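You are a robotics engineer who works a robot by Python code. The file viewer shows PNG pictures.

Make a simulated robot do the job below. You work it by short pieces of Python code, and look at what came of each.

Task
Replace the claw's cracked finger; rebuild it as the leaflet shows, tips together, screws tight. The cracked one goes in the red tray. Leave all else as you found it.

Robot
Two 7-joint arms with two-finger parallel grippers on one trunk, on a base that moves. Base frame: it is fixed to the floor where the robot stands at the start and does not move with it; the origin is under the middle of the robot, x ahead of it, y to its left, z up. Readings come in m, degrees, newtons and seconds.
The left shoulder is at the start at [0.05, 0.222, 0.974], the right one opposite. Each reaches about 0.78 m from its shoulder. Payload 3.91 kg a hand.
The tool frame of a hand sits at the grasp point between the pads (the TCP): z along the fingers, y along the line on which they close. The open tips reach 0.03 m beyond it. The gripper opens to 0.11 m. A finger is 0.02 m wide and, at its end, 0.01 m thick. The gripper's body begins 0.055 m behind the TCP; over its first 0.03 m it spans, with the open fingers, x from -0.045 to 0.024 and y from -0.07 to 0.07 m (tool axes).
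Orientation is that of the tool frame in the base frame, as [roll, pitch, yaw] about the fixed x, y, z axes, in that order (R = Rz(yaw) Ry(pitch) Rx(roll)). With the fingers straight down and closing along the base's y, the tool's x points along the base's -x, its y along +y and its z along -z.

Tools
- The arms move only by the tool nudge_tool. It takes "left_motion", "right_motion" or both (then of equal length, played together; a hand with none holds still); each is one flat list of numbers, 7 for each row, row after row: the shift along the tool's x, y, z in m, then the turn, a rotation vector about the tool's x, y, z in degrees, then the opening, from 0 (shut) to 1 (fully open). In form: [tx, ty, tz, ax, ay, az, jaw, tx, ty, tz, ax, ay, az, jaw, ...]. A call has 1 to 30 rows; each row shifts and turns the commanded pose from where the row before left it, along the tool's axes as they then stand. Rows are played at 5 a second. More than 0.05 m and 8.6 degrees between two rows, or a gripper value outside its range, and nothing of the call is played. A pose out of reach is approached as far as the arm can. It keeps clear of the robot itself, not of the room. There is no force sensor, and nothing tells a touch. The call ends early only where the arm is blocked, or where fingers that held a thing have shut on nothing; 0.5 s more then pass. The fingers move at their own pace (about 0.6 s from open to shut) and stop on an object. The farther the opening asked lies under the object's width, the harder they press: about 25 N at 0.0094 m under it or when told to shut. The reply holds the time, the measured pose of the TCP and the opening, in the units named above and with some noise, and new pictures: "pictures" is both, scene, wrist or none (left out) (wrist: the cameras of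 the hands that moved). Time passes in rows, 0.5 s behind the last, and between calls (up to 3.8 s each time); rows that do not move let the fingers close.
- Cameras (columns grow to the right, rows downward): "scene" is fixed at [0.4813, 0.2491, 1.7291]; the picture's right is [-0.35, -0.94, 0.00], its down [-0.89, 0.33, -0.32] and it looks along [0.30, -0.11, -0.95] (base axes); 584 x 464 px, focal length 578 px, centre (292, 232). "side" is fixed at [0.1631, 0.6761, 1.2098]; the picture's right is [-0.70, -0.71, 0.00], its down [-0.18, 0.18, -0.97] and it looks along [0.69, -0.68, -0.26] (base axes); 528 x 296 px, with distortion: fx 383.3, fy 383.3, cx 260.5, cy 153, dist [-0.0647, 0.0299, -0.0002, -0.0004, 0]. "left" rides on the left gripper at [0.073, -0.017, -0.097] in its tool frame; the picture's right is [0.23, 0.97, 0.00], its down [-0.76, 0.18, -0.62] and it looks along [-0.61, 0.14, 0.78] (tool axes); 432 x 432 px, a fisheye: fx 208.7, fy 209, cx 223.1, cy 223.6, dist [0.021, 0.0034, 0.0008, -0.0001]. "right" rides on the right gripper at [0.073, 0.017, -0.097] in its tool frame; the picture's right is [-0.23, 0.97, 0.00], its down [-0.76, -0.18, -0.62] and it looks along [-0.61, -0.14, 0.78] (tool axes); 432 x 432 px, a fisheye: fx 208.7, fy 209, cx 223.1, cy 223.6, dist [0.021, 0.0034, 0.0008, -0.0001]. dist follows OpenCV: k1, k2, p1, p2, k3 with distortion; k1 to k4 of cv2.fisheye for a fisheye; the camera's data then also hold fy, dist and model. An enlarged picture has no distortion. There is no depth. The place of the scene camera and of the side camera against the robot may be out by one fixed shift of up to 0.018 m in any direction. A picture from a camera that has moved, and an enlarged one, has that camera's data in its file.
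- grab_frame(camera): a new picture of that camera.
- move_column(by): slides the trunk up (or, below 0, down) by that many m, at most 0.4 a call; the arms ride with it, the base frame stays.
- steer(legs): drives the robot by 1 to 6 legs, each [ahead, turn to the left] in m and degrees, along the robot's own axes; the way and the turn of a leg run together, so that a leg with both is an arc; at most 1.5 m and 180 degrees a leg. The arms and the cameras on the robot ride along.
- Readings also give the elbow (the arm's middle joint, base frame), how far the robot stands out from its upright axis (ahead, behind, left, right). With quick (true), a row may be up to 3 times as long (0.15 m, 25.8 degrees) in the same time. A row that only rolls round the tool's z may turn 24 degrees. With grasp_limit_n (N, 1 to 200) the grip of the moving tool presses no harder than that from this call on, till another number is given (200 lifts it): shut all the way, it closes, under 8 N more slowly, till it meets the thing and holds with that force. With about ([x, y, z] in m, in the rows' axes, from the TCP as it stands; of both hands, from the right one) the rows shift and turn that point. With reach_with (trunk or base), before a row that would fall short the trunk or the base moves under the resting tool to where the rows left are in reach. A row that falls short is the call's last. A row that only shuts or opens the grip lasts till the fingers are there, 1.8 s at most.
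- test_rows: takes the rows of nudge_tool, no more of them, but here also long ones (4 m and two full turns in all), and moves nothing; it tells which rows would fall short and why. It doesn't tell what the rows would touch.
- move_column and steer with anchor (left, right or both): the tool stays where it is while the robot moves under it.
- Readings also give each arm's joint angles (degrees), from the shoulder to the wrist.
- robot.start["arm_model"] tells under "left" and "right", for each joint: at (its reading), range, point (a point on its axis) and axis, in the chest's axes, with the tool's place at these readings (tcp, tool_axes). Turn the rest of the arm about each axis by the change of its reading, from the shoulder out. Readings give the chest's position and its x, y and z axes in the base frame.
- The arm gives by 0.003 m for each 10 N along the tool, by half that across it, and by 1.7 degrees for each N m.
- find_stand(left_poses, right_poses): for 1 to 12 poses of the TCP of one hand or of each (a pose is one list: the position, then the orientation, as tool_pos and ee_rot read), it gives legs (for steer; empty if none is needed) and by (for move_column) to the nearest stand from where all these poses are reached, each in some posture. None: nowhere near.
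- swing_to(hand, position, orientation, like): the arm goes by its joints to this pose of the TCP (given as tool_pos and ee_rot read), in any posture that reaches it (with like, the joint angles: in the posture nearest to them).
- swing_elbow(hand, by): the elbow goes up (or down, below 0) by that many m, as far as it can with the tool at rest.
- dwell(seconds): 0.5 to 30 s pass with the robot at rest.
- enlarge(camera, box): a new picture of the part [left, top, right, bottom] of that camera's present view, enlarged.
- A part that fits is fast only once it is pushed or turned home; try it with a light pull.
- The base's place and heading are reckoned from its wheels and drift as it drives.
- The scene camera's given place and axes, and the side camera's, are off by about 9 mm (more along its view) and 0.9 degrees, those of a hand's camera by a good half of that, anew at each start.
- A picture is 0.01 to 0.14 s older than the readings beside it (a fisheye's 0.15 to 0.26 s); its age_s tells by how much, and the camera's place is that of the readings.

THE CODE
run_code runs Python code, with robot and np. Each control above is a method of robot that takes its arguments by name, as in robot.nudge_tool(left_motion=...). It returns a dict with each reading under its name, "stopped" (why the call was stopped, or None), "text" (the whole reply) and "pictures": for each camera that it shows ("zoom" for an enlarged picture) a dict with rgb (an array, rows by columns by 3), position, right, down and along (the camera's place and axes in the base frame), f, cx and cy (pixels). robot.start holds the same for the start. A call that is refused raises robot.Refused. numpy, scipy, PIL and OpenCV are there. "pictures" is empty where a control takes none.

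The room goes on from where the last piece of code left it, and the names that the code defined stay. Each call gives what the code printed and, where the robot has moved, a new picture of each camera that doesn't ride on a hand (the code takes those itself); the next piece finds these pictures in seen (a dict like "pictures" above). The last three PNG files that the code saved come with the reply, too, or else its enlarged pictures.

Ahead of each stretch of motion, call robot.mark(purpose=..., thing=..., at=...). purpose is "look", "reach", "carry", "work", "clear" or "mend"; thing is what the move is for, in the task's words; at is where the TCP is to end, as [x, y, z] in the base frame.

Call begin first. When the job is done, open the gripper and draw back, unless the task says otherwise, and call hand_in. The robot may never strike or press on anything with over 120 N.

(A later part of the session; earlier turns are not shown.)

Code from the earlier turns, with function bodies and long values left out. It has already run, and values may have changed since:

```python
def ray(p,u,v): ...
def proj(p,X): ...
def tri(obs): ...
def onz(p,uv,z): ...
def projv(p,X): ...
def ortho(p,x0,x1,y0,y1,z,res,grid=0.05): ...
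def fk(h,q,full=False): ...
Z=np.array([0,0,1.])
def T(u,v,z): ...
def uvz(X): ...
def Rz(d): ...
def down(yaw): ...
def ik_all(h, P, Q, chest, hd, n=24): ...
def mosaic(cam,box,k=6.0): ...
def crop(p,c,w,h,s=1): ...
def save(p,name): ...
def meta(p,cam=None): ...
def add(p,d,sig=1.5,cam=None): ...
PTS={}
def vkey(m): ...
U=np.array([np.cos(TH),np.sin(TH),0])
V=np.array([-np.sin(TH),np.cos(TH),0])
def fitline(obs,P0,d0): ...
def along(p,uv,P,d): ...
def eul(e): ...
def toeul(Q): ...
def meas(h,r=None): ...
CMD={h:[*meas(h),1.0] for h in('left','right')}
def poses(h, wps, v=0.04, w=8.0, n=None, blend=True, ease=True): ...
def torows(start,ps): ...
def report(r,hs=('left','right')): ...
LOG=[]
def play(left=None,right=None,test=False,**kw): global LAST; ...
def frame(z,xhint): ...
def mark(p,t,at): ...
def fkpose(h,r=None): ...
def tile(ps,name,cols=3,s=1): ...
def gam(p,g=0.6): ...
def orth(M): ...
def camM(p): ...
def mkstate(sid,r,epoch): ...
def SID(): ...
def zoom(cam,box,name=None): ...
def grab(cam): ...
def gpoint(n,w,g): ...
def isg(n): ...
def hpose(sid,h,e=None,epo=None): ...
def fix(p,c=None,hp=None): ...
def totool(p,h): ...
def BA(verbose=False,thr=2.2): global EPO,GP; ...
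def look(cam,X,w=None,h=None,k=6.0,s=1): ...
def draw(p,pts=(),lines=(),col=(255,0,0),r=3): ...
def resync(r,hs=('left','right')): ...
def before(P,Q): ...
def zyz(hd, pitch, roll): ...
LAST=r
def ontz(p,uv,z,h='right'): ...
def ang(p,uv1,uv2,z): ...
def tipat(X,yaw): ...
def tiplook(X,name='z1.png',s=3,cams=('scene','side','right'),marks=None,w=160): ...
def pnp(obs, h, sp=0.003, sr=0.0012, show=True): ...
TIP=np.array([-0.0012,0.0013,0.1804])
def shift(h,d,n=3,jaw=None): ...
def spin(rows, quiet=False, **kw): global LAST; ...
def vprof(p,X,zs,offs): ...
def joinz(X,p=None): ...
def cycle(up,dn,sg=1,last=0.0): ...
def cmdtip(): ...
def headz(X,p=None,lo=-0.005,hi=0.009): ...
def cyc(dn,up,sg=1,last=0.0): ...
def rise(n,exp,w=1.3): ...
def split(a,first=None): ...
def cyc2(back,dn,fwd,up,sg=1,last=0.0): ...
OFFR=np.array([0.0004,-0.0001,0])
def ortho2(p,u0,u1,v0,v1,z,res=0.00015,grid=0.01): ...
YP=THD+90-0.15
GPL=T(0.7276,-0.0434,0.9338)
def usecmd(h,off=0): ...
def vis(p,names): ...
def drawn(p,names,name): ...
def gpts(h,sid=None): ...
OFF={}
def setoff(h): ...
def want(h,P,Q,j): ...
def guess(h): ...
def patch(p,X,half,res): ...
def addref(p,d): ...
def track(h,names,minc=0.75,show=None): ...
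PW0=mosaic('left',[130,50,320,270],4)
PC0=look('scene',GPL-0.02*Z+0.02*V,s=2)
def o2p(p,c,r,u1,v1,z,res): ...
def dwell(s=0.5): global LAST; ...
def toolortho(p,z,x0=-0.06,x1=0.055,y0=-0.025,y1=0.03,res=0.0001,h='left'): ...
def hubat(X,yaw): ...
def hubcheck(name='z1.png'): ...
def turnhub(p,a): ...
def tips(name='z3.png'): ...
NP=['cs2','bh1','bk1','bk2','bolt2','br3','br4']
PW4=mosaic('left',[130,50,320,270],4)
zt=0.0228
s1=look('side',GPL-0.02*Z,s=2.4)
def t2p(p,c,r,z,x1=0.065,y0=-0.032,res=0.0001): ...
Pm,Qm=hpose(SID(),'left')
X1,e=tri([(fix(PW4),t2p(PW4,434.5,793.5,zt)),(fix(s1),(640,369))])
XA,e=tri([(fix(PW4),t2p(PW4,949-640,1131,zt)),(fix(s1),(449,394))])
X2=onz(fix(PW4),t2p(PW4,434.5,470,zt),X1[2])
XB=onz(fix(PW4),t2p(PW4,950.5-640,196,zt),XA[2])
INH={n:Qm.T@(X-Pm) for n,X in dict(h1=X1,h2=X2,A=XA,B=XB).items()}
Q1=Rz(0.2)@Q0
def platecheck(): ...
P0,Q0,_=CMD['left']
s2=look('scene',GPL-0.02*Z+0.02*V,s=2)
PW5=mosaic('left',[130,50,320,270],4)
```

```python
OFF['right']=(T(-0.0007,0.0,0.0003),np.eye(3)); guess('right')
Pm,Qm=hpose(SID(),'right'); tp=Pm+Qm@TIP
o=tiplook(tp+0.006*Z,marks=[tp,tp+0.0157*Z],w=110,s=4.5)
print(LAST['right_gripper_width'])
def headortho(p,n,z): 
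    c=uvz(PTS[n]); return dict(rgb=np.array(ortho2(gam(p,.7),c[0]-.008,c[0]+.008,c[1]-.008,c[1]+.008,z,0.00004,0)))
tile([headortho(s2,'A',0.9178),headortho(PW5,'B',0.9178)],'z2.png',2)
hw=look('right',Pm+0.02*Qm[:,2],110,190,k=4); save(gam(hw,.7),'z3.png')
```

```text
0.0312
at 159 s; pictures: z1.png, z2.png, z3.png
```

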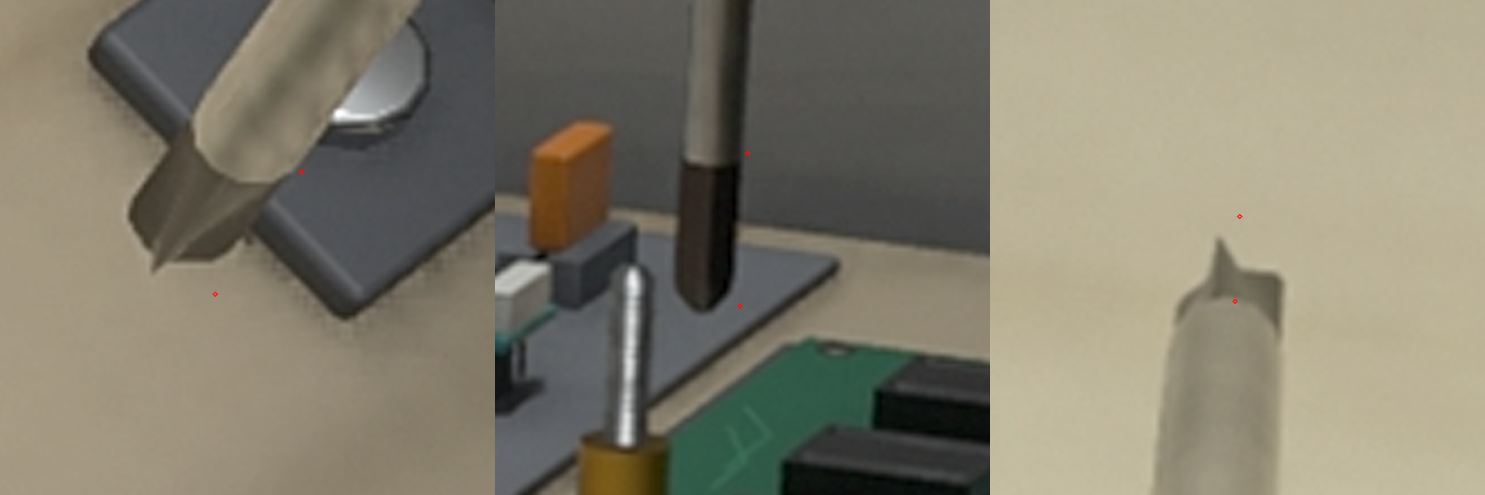

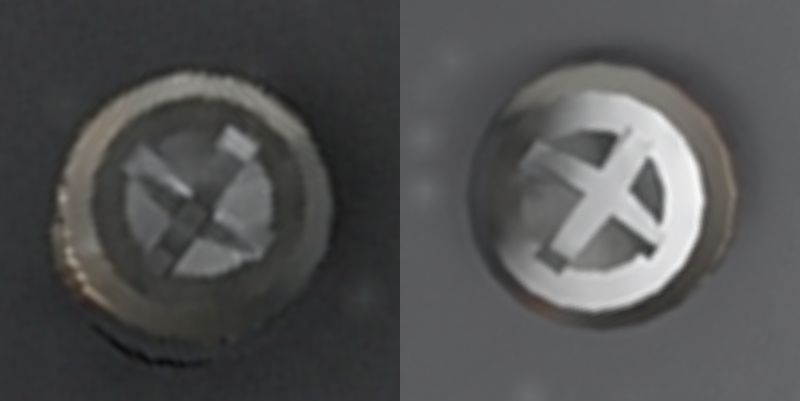

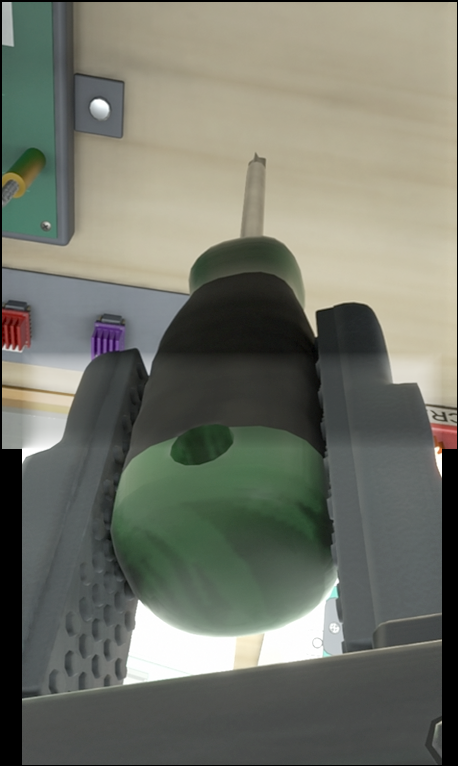

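```python
Jt=ontz(o[2],(235,352),0.1647); w=[ontz(o[2],uv,0.1765) for uv in[(229,236),(294,277),(186,305)]]; print(Jt,w)
print('wing',(np.degrees(np.arctan2(*(w[1]-w[0])[[1,0]]))+45)%90)
Jw,e=tri([(fix(o[0]),(252,128)),(fix(o[1]),(216,158))]); print('from fixed cams',Qm.T@(Jw-Pm),e)
TIP=np.array([Jt[0]-0.0003,Jt[1]+0.00005,0.1804]); print(TIP)
P0,Q0,_=CMD['left']
LPARK=T(0.72,0.29,1.15)
mark('clear','cover plate',LPARK)
r=play(left=[[P0,Q0,0.59],[P0+0.004*Z,Q0,0.6],[P0+0.014*Z,Q0,0.6],[P0+0.03*Z,Q0,0.6]])
A_,B_=PTS['A']+OFFR,PTS['B']+OFFR
tg=tipat(A_+0.0085*Z,435)
psl=poses('left',[(P0+0.07*Z+0.03*V,Q0,0.65),(LPARK,down(YP),1.0)],v=0.04)
psr=poses('right',[tipat(B_+0.035*Z-0.01*U,425),tipat(A_+0.024*Z-0.006*V,434),tg],v=0.025)
psr+=[psr[-1]]*2
print(len(psl),len(psr),min(np.linalg.norm((a[0]-b[0])[:2]) for a,b in zip(psl+[psl[-1]]*20,psr)))
play(left=psl,right=psr,test=True)
```

```text
[-0.0036  0.0002  0.1647] [array([-0.0009,  0.0003,  0.1765]), array([-0.0038,  0.0033,  0.1765]), array([-0.0039, -0.0029,  0.1765])]
wing 89.15918679091328
from fixed cams [-0.0046 -0.0004  0.1657] [0.02, 0.02]
[-0.0039  0.0002  0.1804]
t 160.4 stopped None chest [0.3451, 0.0278, 1.183]
left uvz [ 0.7279 -0.0435  0.9626] err mm [-0.2  0.1 -2.1] deg [0.21 0.05 0.13] w 0.0646 q [99.7, 30.9, -106.8, 112.2, -86.9, 76.0, -2.1] elb [0.69 0.23 1.22]
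12 19 0.2912116689711505
19 rows: every row is in reach
at 160 s; pictures: scene, side
```

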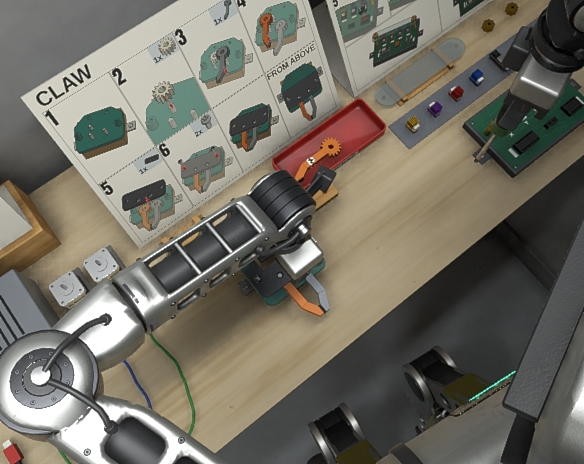

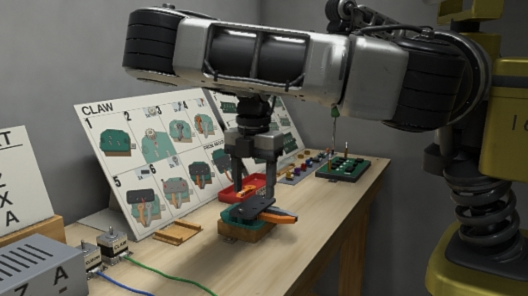

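```python
mark('reach','left screw',tg[0])
r=play(left=psl,right=psr)
guess('right')
RA=rise('A',4.0); RB=rise('B',4.0); print(RA,RB)
o=tiplook(PTS['A']+0.010*Z,marks=[PTS['A']+0.004*Z,PTS['A']+0.0085*Z,PTS['A']+0.0242*Z],w=110,s=4.5)
```

```text
t 164.3 stopped None chest [0.3449, 0.0273, 1.183]
left uvz [0.7194 0.291  1.1482] err mm [-0.6  1.  -1.8] deg [-0.1  0.1  0.1] w 0.1084 q [134.9, 84.6, -106.7, 109.1, -76.0, 115.0, -55.0] elb [0.5  0.42 1.21]
right uvz [0.7296 0.0003 1.1001] err mm [ 1.5  1.4 -2.7] deg [-0.06  0.28  0.1 ] w 0.0312 q [102.8, -9.6, -83.6, 73.6, -78.8, 97.5, -161.5] elb [ 0.64 -0.27  1.25]
4.05 4.15
at 164 s; pictures: scene, side, z1.png
```

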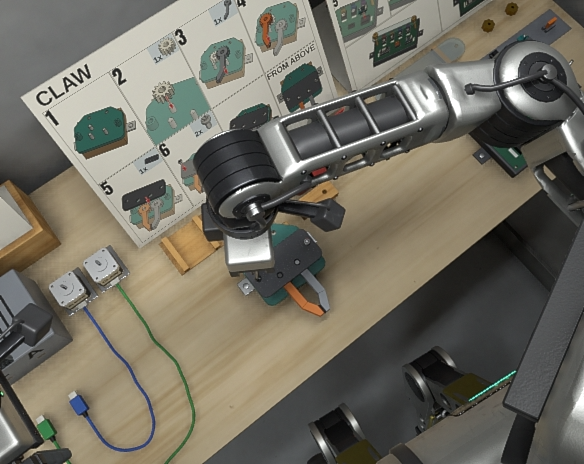

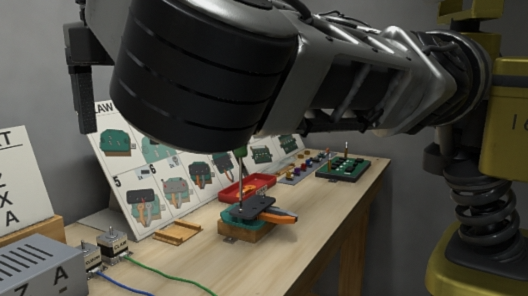

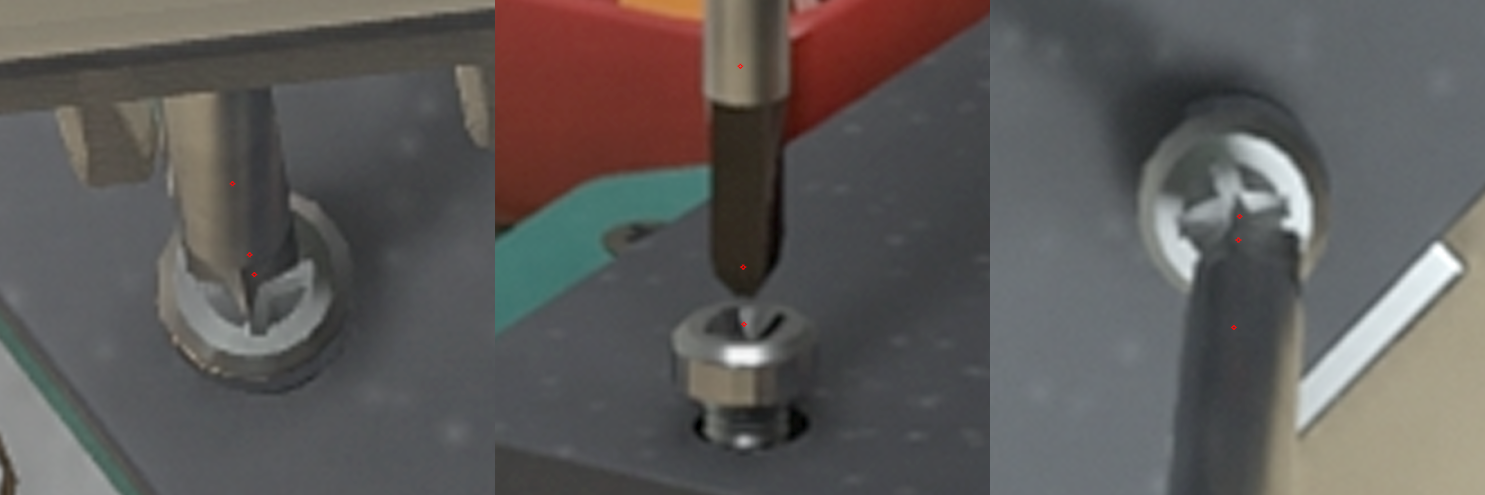

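```python
mark('work','left screw',CMD['right'][0]-0.0135*Z)
r=spin([(3,0),(3,0),(2.2,0),(1.0,-2),(0.3,-7),(0,-14)]+[(0,-a) for a in split(264)]+[(0.3,-8),(-3.8,0),(-3.8,0)],quiet=True)
x=rise('A',RA-0.5); print('rise',x,'cmd tip',(cmdtip()-PTS['A'])*1000,r['right_joint angles'][6],r['right_gripper_width']); RA=x
o=tiplook(PTS['A']+0.010*Z,marks=[PTS['A']+RA/1000*Z],w=110,s=4.5)
```

```text
rise 3.25 cmd tip [ 0.4 -0.1  6.3] 122.9 0.0312
at 169 s; pictures: scene, side, z1.png
```

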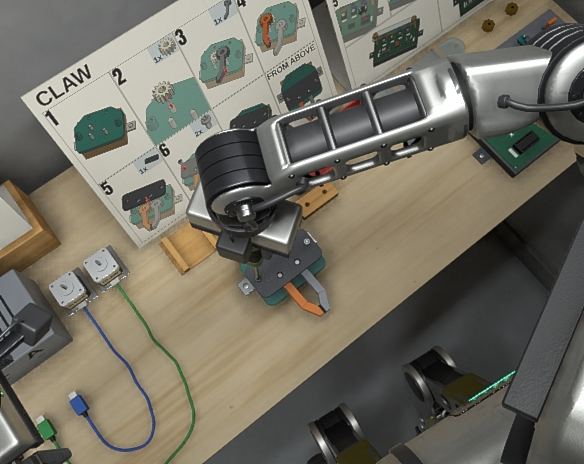

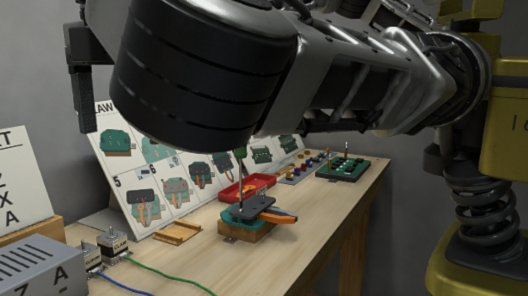

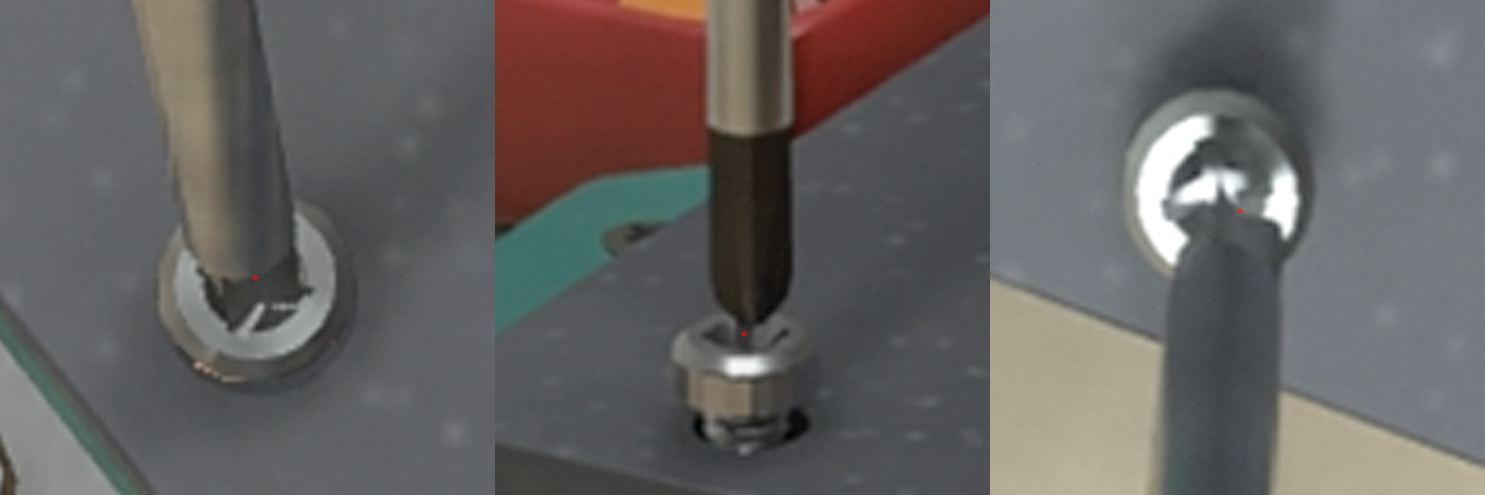

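```python
for i in range(4):
    rows=cyc2(278,7.4,278,7.05,-1,0.4)
    if i==0: rows=[(-1.3,0)]+rows[:-2]+[(-7.05,0)]
    r=spin(rows,quiet=True)
    x=rise('A',RA-0.6,1.0); print('rise',x,'cmd tip',(cmdtip()-PTS['A'])*1000,r['right_joint angles'][6],r['right_gripper_width'],'gap',round(joinz(PTS['A'])-14.75-x,2)); ok=abs(RA-x-0.75)<0.17; RA=x
    if not ok or r['stopped']: break
o=tiplook(PTS['A']+0.005*Z,marks=[PTS['A']],w=110,s=4.5)
```

```text
rise 2.45 cmd tip [ 0.4  -0.1   6.85] 123.5 0.0312 gap 3.3
rise 1.8 cmd tip [ 0.4 -0.1  6.1] 124.2 0.0312 gap 1.6
rise 0.95 cmd tip [ 0.4  -0.1   5.35] 124.9 0.0312 gap 2.75
rise 0.25 cmd tip [ 0.4 -0.1  4.6] 126.2 0.0312 gap 2.1
at 194 s; pictures: scene, side, z1.png
```

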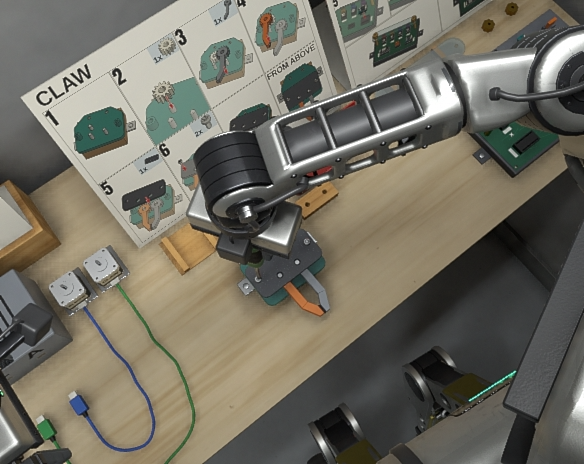

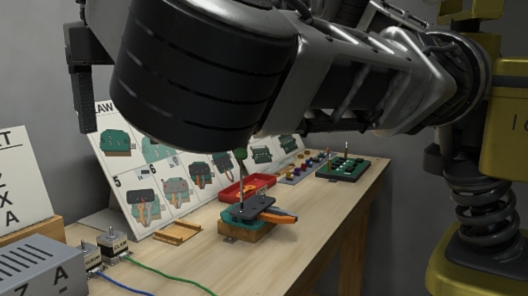

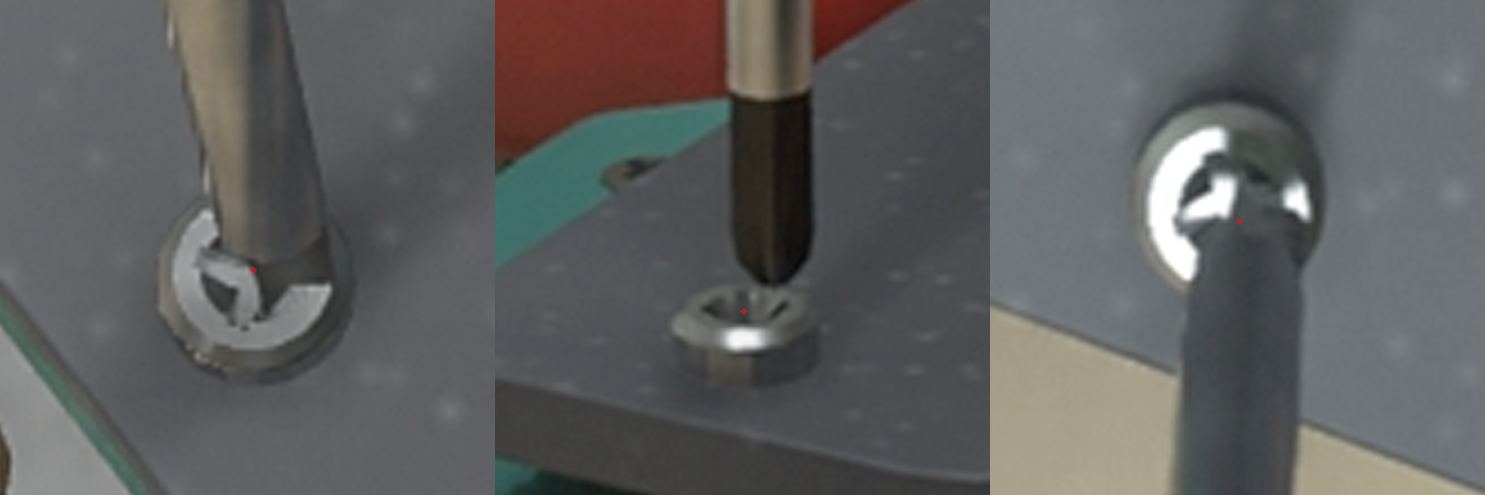

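```python
Jn,e=tri([(fix(o[0]),(270,205)),(fix(o[1]),(275,86))]); print(uvz(Jn-PTS['A'])*1000,e,'in tool',ontz(o[2],(255,285),0.1647))
for rr in LOG[-6:]: print(uvz(np.array(rr['right_tool_pos'])),rr['right_ee_rot'],rr['chest position'],rr['right_joint angles'])
print(uvz(CMD['right'][0]))
r=spin([(-0.5,6)]+[(0,a) for a in split(174)]+[(0.5,6),(0,0)])
o=tiplook(PTS['A']+0.005*Z,marks=[PTS['A'],PTS['A']+0.018*Z],w=110,s=4.5)
```

```text
[-1.8549 -1.0669 17.6724] [0.04, 0.04] in tool [-0.0031  0.0004  0.1647]
[0.7296 0.0003 1.1001] [179.8, -0.2, -104.9] [0.3449, 0.0273, 1.183] [102.8, -9.6, -83.6, 73.6, -78.8, 97.5, -161.5]
[ 0.7321 -0.0007  1.0981] [-179.9, 0.1, -39.5] [0.3451, 0.027, 1.1832] [124.4, -12.3, -110.1, 73.2, -48.7, 77.2, 122.9]
[ 0.7335 -0.0008  1.1   ] [179.7, 0.1, -39.6] [0.3449, 0.0265, 1.1847] [123.0, -12.1, -108.6, 72.4, -50.5, 78.9, 123.5]
[ 0.7326 -0.0006  1.0977] [180.0, 0.4, -39.6] [0.344, 0.0271, 1.1829] [122.3, -11.6, -107.9, 73.0, -51.5, 78.7, 124.2]
[0.7336 0.0009 1.0985] [179.7, 0.1, -39.4] [0.3441, 0.0271, 1.1829] [120.0, -11.4, -105.3, 72.1, -54.7, 81.1, 124.9]
[ 0.7321 -0.0007  1.0968] [179.7, -0.3, -39.5] [0.344, 0.0269, 1.1828] [119.2, -11.1, -104.2, 73.0, -56.4, 81.6, 126.2]
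[ 0.7324 -0.0008  1.0989]
t 197.0 stopped None chest [0.3445, 0.0275, 1.1836]
right uvz [0.7281 0.0036 1.0959] err mm [ 0.7 -1.6 -3. ] deg [0.01 0.14 0.3 ] w 0.0312 q [105.5, -10.2, -87.6, 73.2, -75.2, 94.0, -53.1] elb [ 0.64 -0.27  1.26]
at 197 s; pictures: scene, side, z1.png
```

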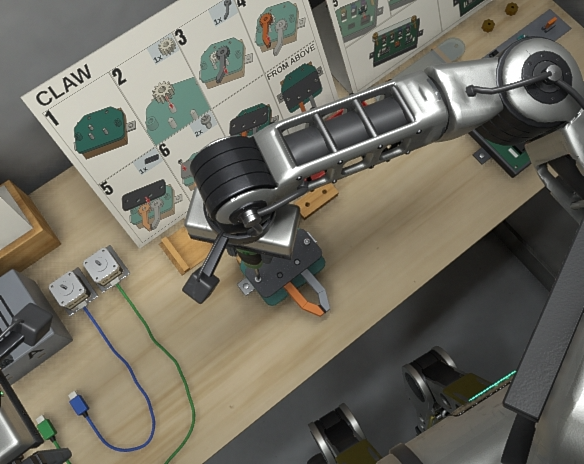

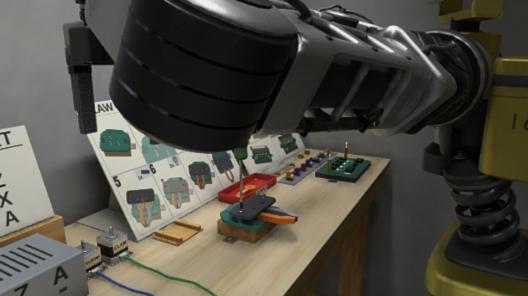

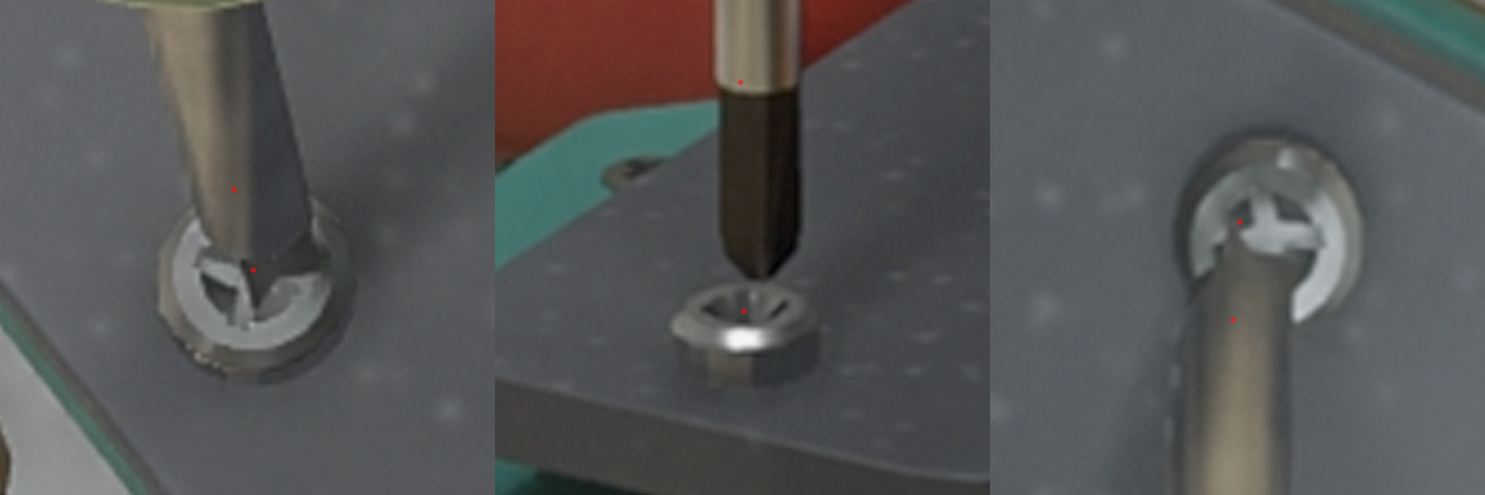

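```python
Jn,e=tri([(fix(o[0]),(253,200)),(fix(o[1]),(263,80))]); dj=Jn-PTS['A']; print(uvz(dj)*1000,e,'in tool',ontz(o[2],(249,312),0.1647))
def spin2(rows,lat,**kw):
    # like spin, but the first row also shifts the bit sideways by lat (base frame)
    global LAST
    P,Q,j=CMD['right']; l=Q.T@np.array([lat[0],lat[1],0]); m=[[0,0,dz/1000,0,0,-a,0] for dz,a in rows]; m[0][0],m[0][1]=l[0],l[1]
    r=robot.nudge_tool(right_motion=[float(x) for a in m for x in a],about=[float(x) for x in TIP],**kw); LAST=r; LOG.append(r)
    X=P+Q@TIP+Q@[l[0],l[1],sum(a for a,b in rows)/1000]; Q=Q@Rz(-sum(b for a,b in rows)); CMD['right']=[X-Q@TIP,Q,j]
    if r['stopped']: print('STOPPED',r['text'])
    report(r,['right']); return r
TIP=np.array([-0.0035,0.0003,0.1804])
gap=dj[2]*1000-15.7; dn=gap+3.2+4.2
r=spin2([(dn*0.15,0),(dn*0.3,0),(dn*0.3,-1),(dn*0.25,-4),(0,-10),(0,-15),(0,-15),(0,-15),(0,-12),(0,-8),(0,-5),(0,0)],-dj*0.9)
def state(n):
    print('join',round(joinz(PTS[n]),2),'rise',rise(n,0.1,0.8),'yaw',round(np.degrees(np.arctan2(-CMD['right'][1][1,0],-CMD['right'][1][0,0]))%360,1))
    o=tiplook(PTS[n]+0.005*Z,w=80,s=6); return o
o=state('A')
```

```text
[-1.2056 -0.4595 18.2333] [0.04, 0.04] in tool [-0.002   0.0007  0.1647]
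t 199.8 stopped None chest [0.3446, 0.0267, 1.184]
right uvz [0.7341 0.0056 1.0915] err mm [ 0.8 -0.2  2.5] deg [-0.5  -0.07  0.9 ] w 0.0312 q [109.3, -11.1, -93.6, 71.6, -69.9, 89.6, 29.1] elb [ 0.64 -0.26  1.28]
join 11.7 rise 0.05 yaw 241.0
at 200 s; pictures: scene, side, z1.png
```

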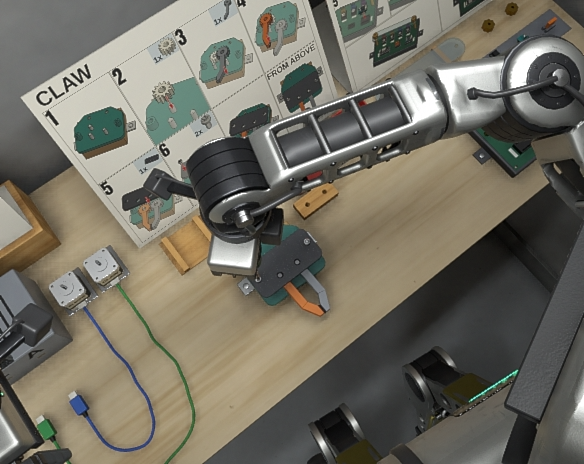

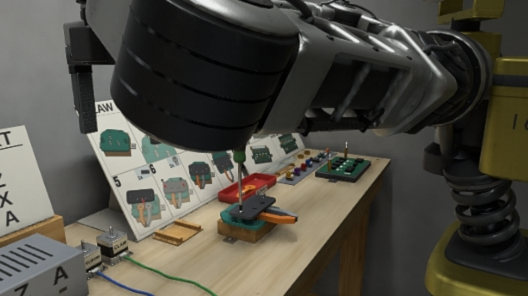

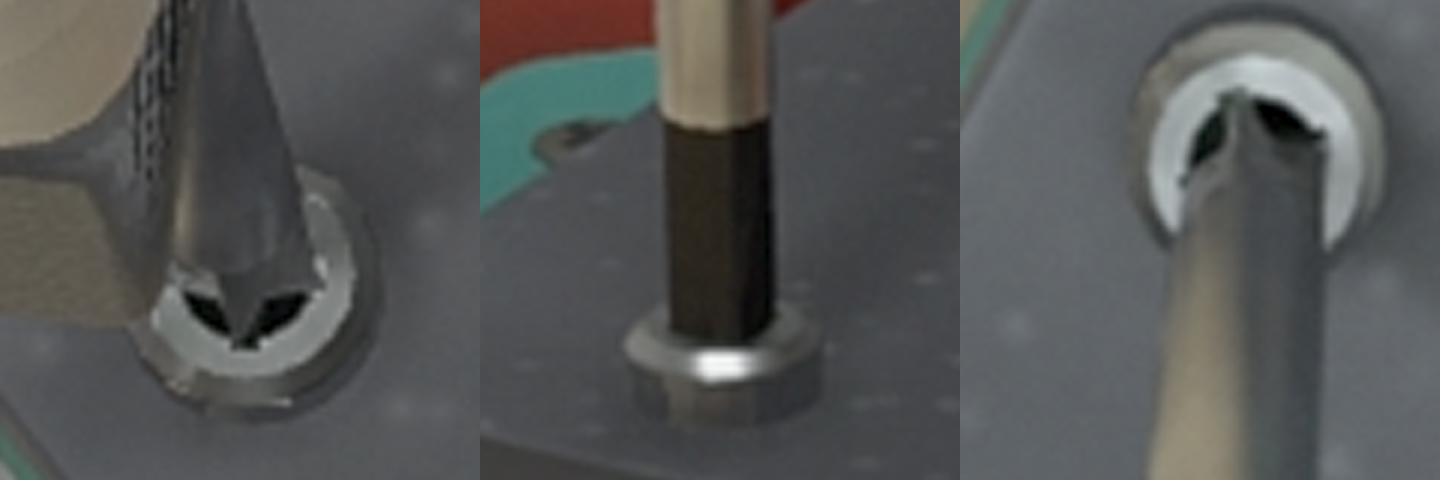

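```python
oprev=o; hw0=look('right',CMD['right'][0]+0.0*Z,k=3)
r=spin([(0.3,-4),(0,-4),(0,-4),(0,-3),(0,0),(0,0)])
o=state('A'); hw1=look('right',CMD['right'][0],k=3); tile([gam(hw0,.6),gam(hw1,.6)],'z2.png',2,1.4)
```

```text
t 201.3 stopped None chest [0.3447, 0.0268, 1.184]
right uvz [0.7353 0.0054 1.0923] err mm [1.4 0.3 3.6] deg [-0.09 -0.05  1.1 ] w 0.0312 q [110.2, -10.9, -94.7, 71.8, -68.6, 88.6, 43.4] elb [ 0.64 -0.27  1.28]
join 11.7 rise 0.0 yaw 226.0
at 201 s; pictures: scene, side, z1.png, z2.png
```

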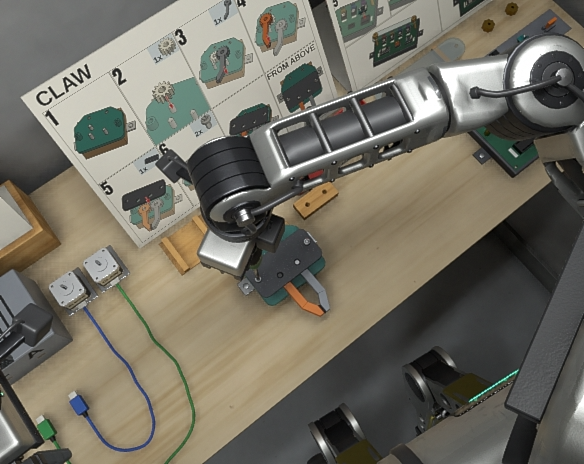

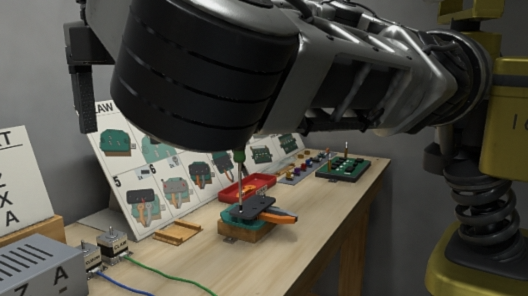

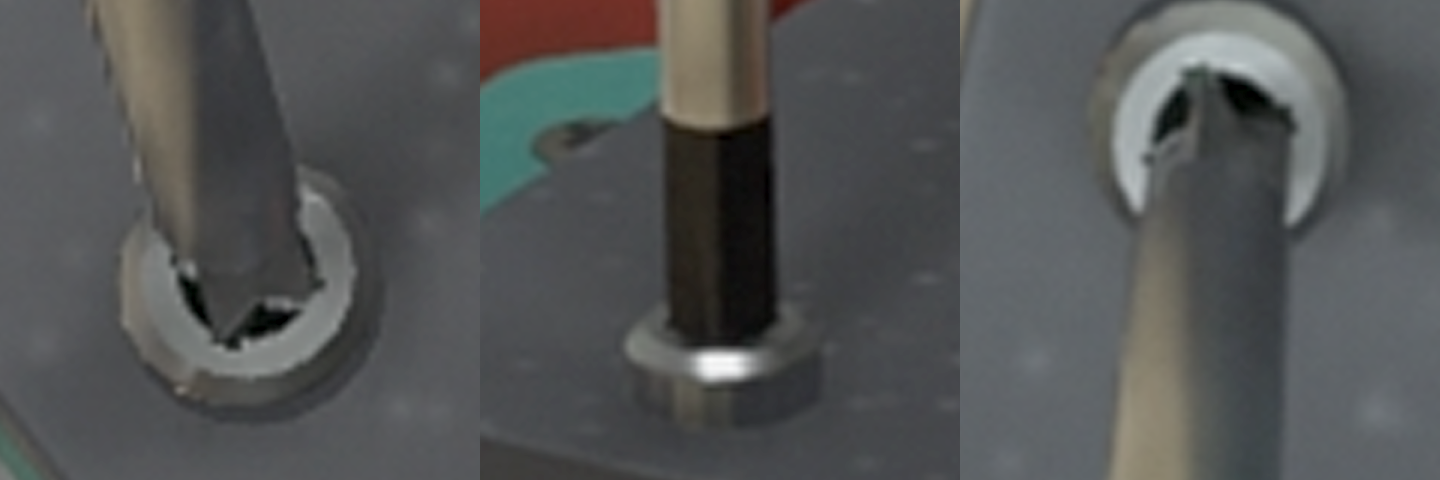

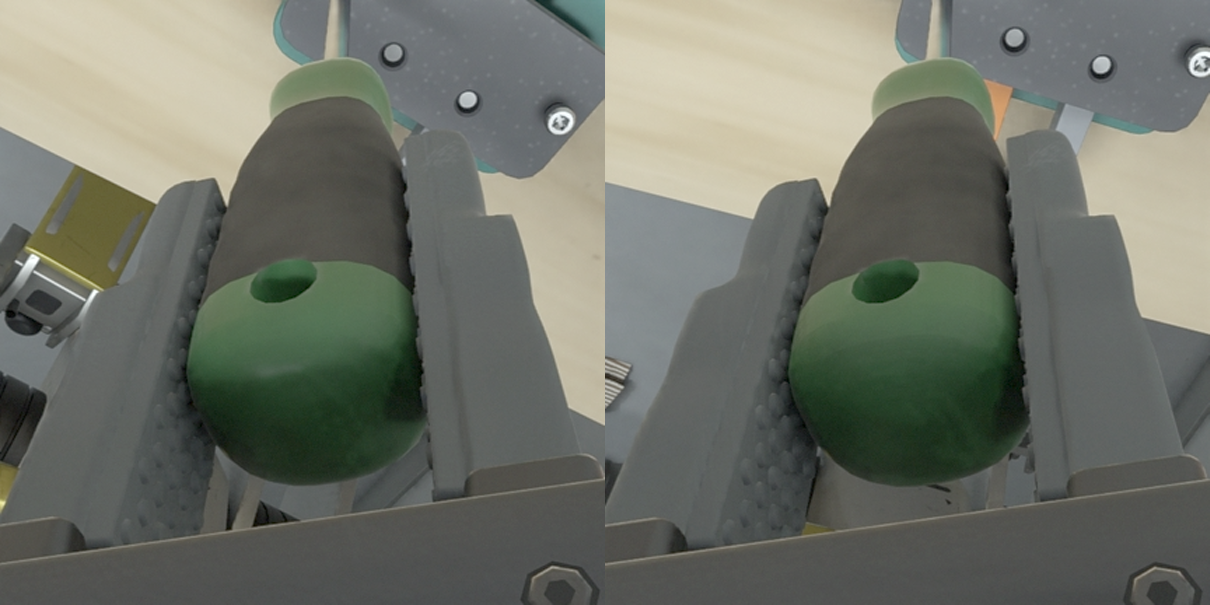

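```python
oprev=o; hw0=hw1
r=spin([(0.3,-4),(0,-4),(0,-4),(0,-3),(0,0),(0,0)])
o=state('A'); hw1=look('right',CMD['right'][0],k=3); tile([gam(hw0,.6),gam(hw1,.6)],'z2.png',2,1.4)
```

```text
t 202.9 stopped None chest [0.3446, 0.0267, 1.184]
right uvz [0.7356 0.0051 1.0923] err mm [1.3 0.8 3.9] deg [-0.39 -0.1   1.6 ] w 0.0312 q [111.2, -11.0, -95.9, 71.6, -67.3, 87.8, 57.5] elb [ 0.63 -0.26  1.29]
join 11.75 rise 0.0 yaw 211.0
at 203 s; pictures: scene, side, z1.png, z2.png
```

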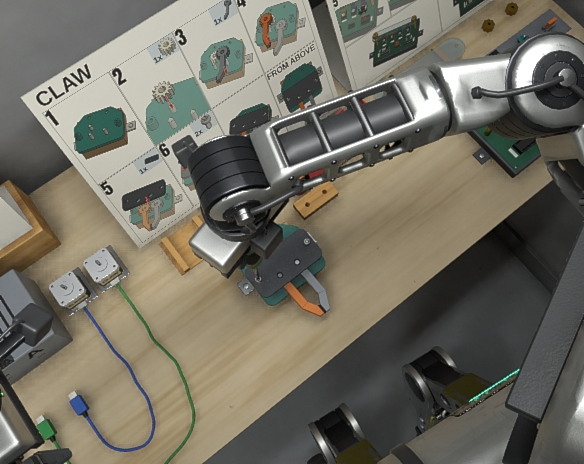

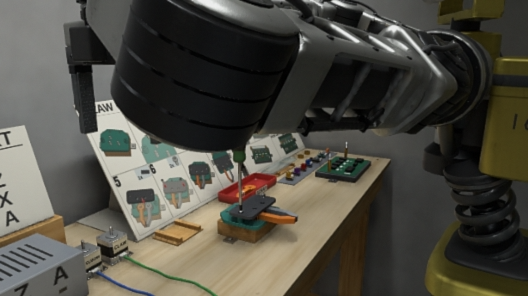

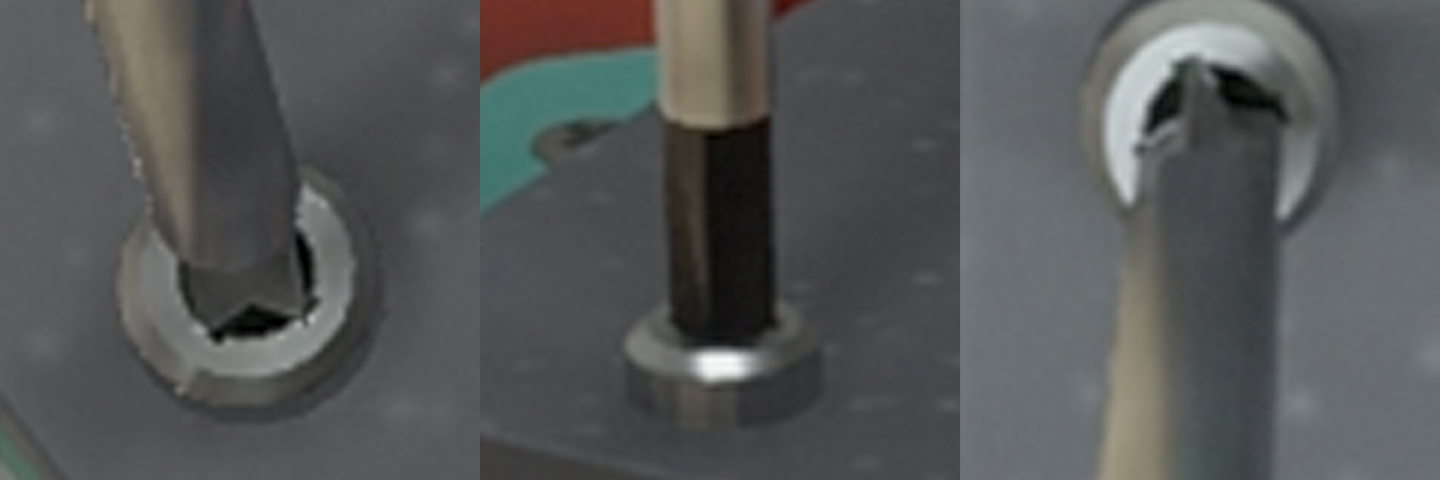

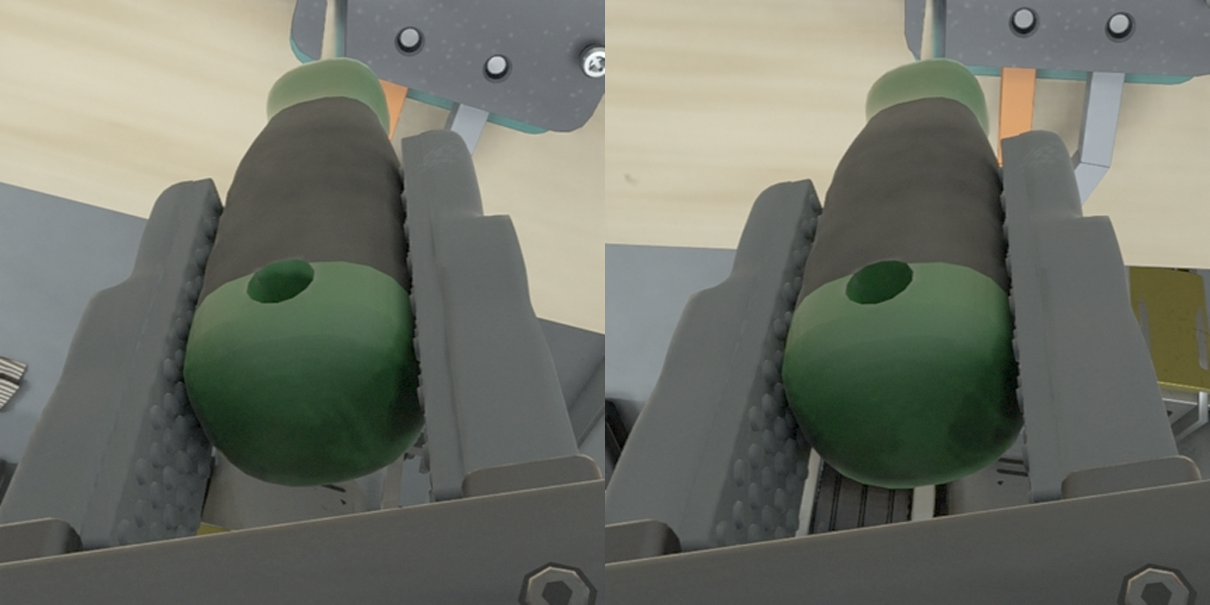

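```python
oprev=o; hw0=hw1
r=spin([(0.2,-4),(0,-4),(0,-3),(0,-2),(0,0),(0,0)])
o=state('A'); hw1=look('right',CMD['right'][0],k=3); tile([gam(hw0,.6),gam(hw1,.6)],'z2.png',2,1.4)
```

```text
t 204.2 stopped None chest [0.3446, 0.0267, 1.1837]
right uvz [0.7367 0.0037 1.0908] err mm [2.3 0.2 2.6] deg [-0.3  -0.01  1.9 ] w 0.0312 q [112.8, -11.2, -98.0, 71.4, -64.8, 86.3, 69.2] elb [ 0.63 -0.26  1.29]
join 11.75 rise 0.0 yaw 198.0
at 204 s; pictures: scene, side, z1.png, z2.png
```

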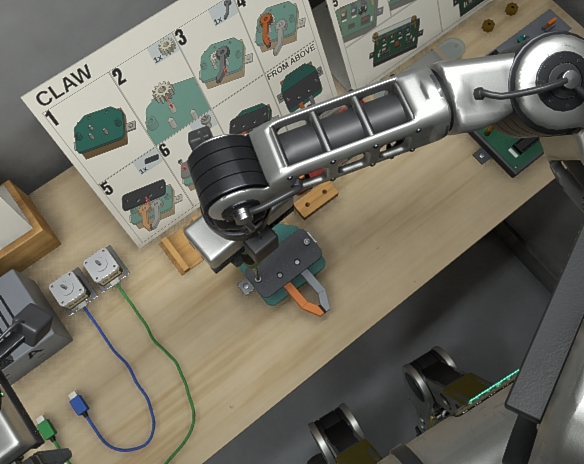

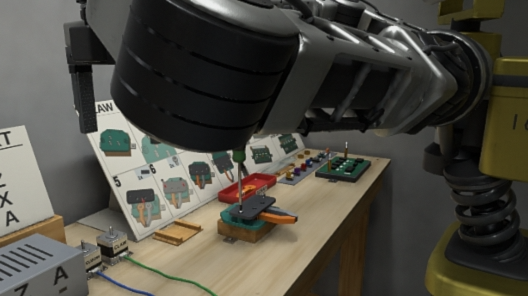

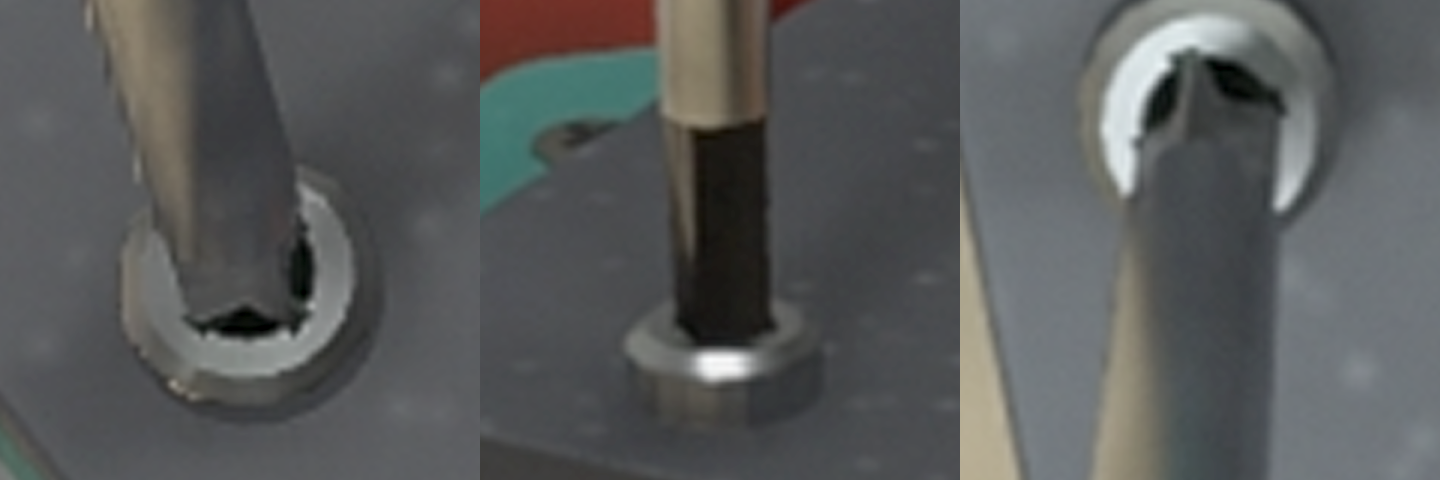

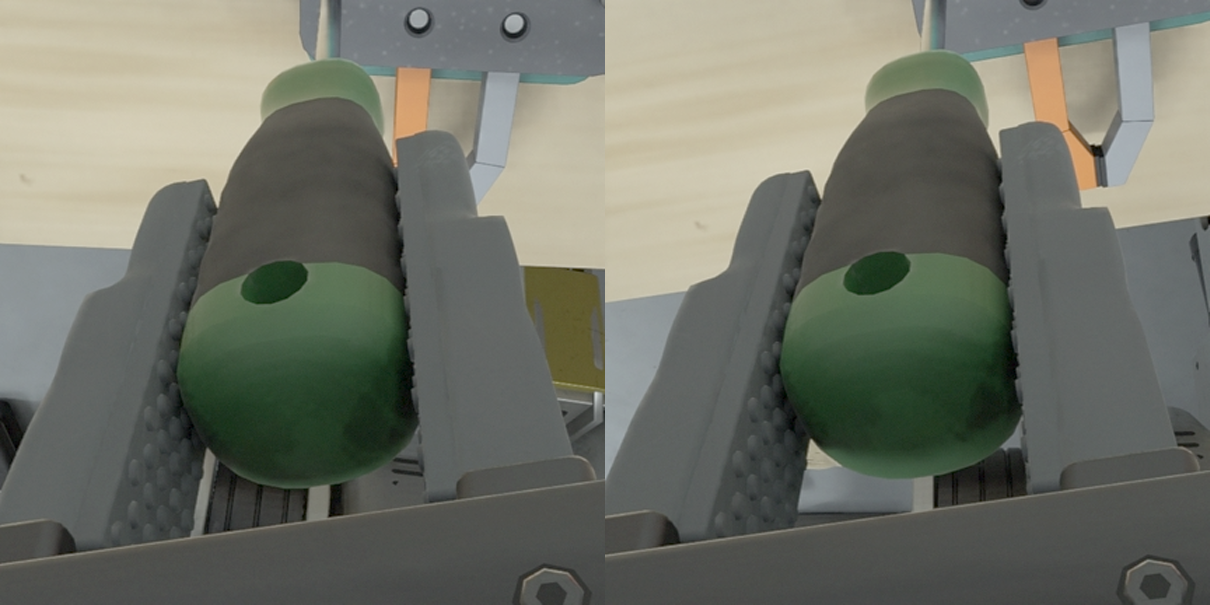

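```python
hbox=[150,120,294,264]; hw0=zoom('right',hbox)
r=spin([(0,-4),(0,-3),(0,-3),(0,0),(0,0)])
o=state('A'); hw1=zoom('right',hbox); tile([gam(hw0,.6),gam(hw1,.6)],'z2.png',2,1.4)
```

```text
t 205.3 stopped None chest [0.3446, 0.0268, 1.1837]
right uvz [0.7366 0.0028 1.0916] err mm [ 2.1 -0.1  3.4] deg [-0.1   0.01  2.3 ] w 0.0312 q [113.5, -11.0, -98.8, 71.7, -63.8, 85.5, 78.4] elb [ 0.63 -0.26  1.29]
join 11.8 rise 0.0 yaw 188.0
at 205 s; pictures: scene, side, z1.png, z2.png
```

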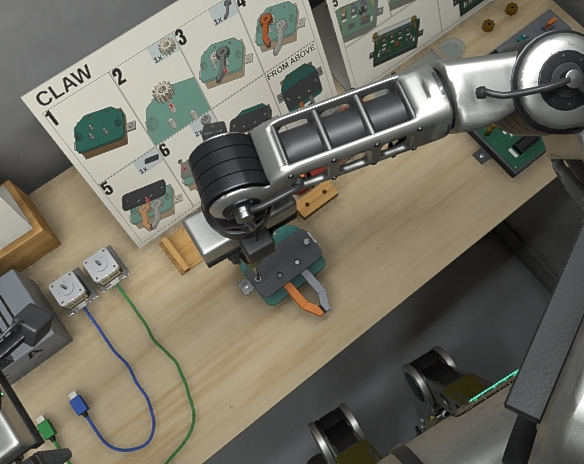

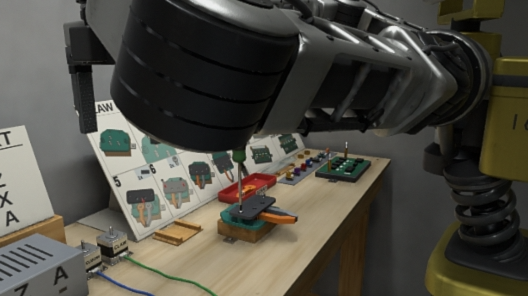

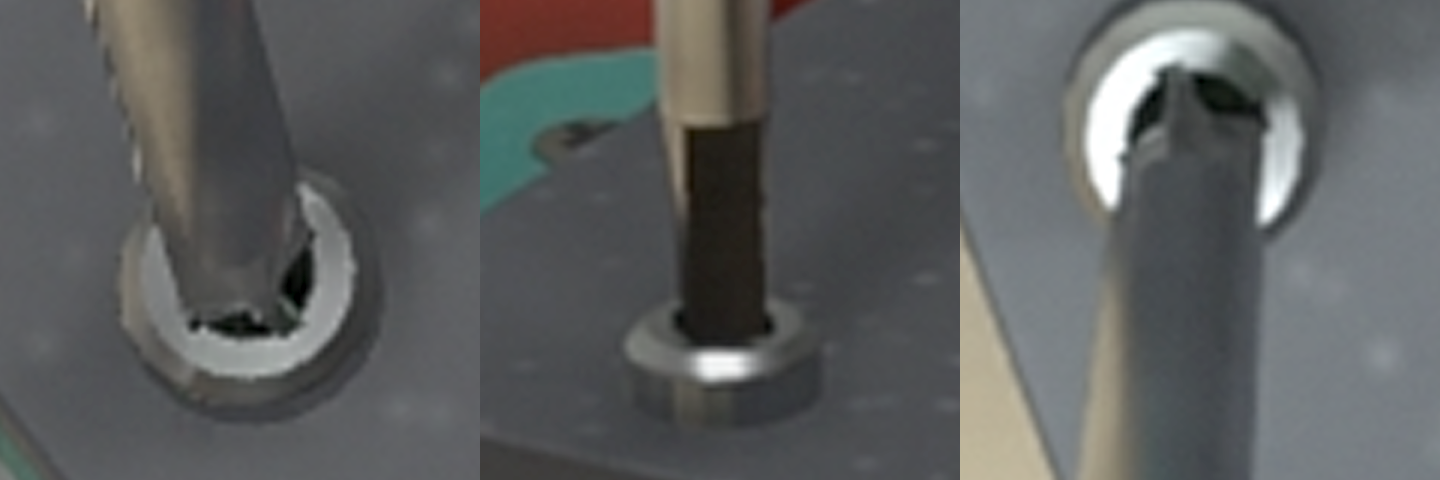

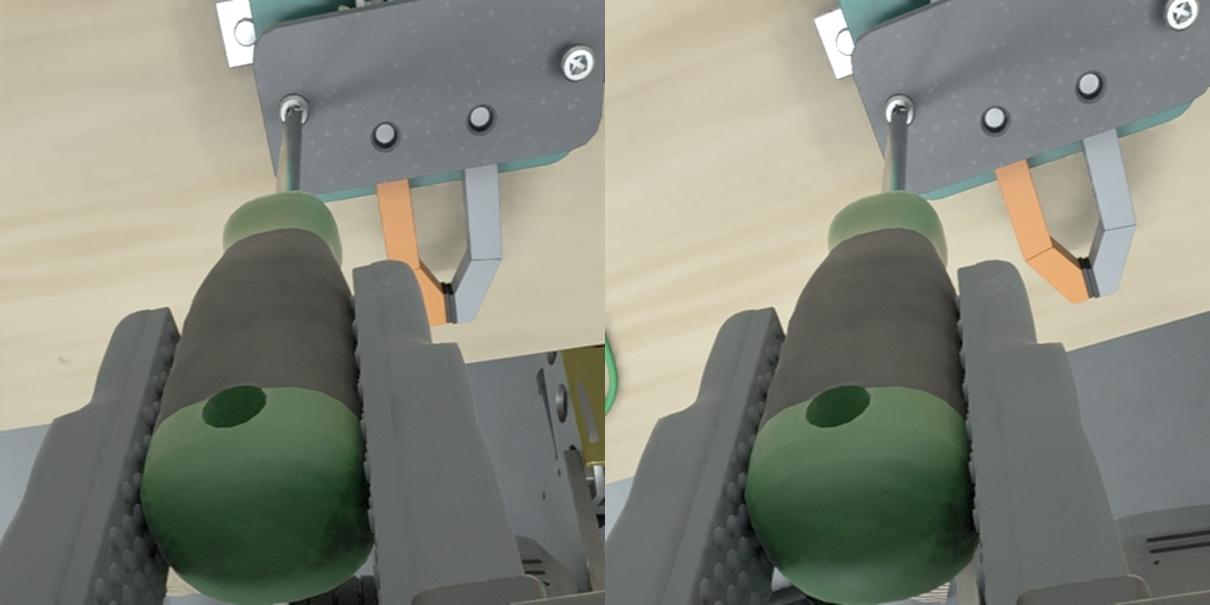

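```python
oprev=o
r=spin([(0,2),(0,2),(0,0),(0,0)])
o=state('A')
```

```text
t 206.2 stopped None chest [0.3445, 0.0268, 1.1837]
right uvz [0.7368 0.0022 1.0916] err mm [ 2.3 -0.9  3.4] deg [0.12 0.19 0.5 ] w 0.0312 q [113.2, -10.7, -98.6, 71.9, -64.0, 85.5, 76.3] elb [ 0.63 -0.26  1.3 ]
join 11.8 rise 0.0 yaw 192.0
at 206 s; pictures: scene, side, z1.png
```

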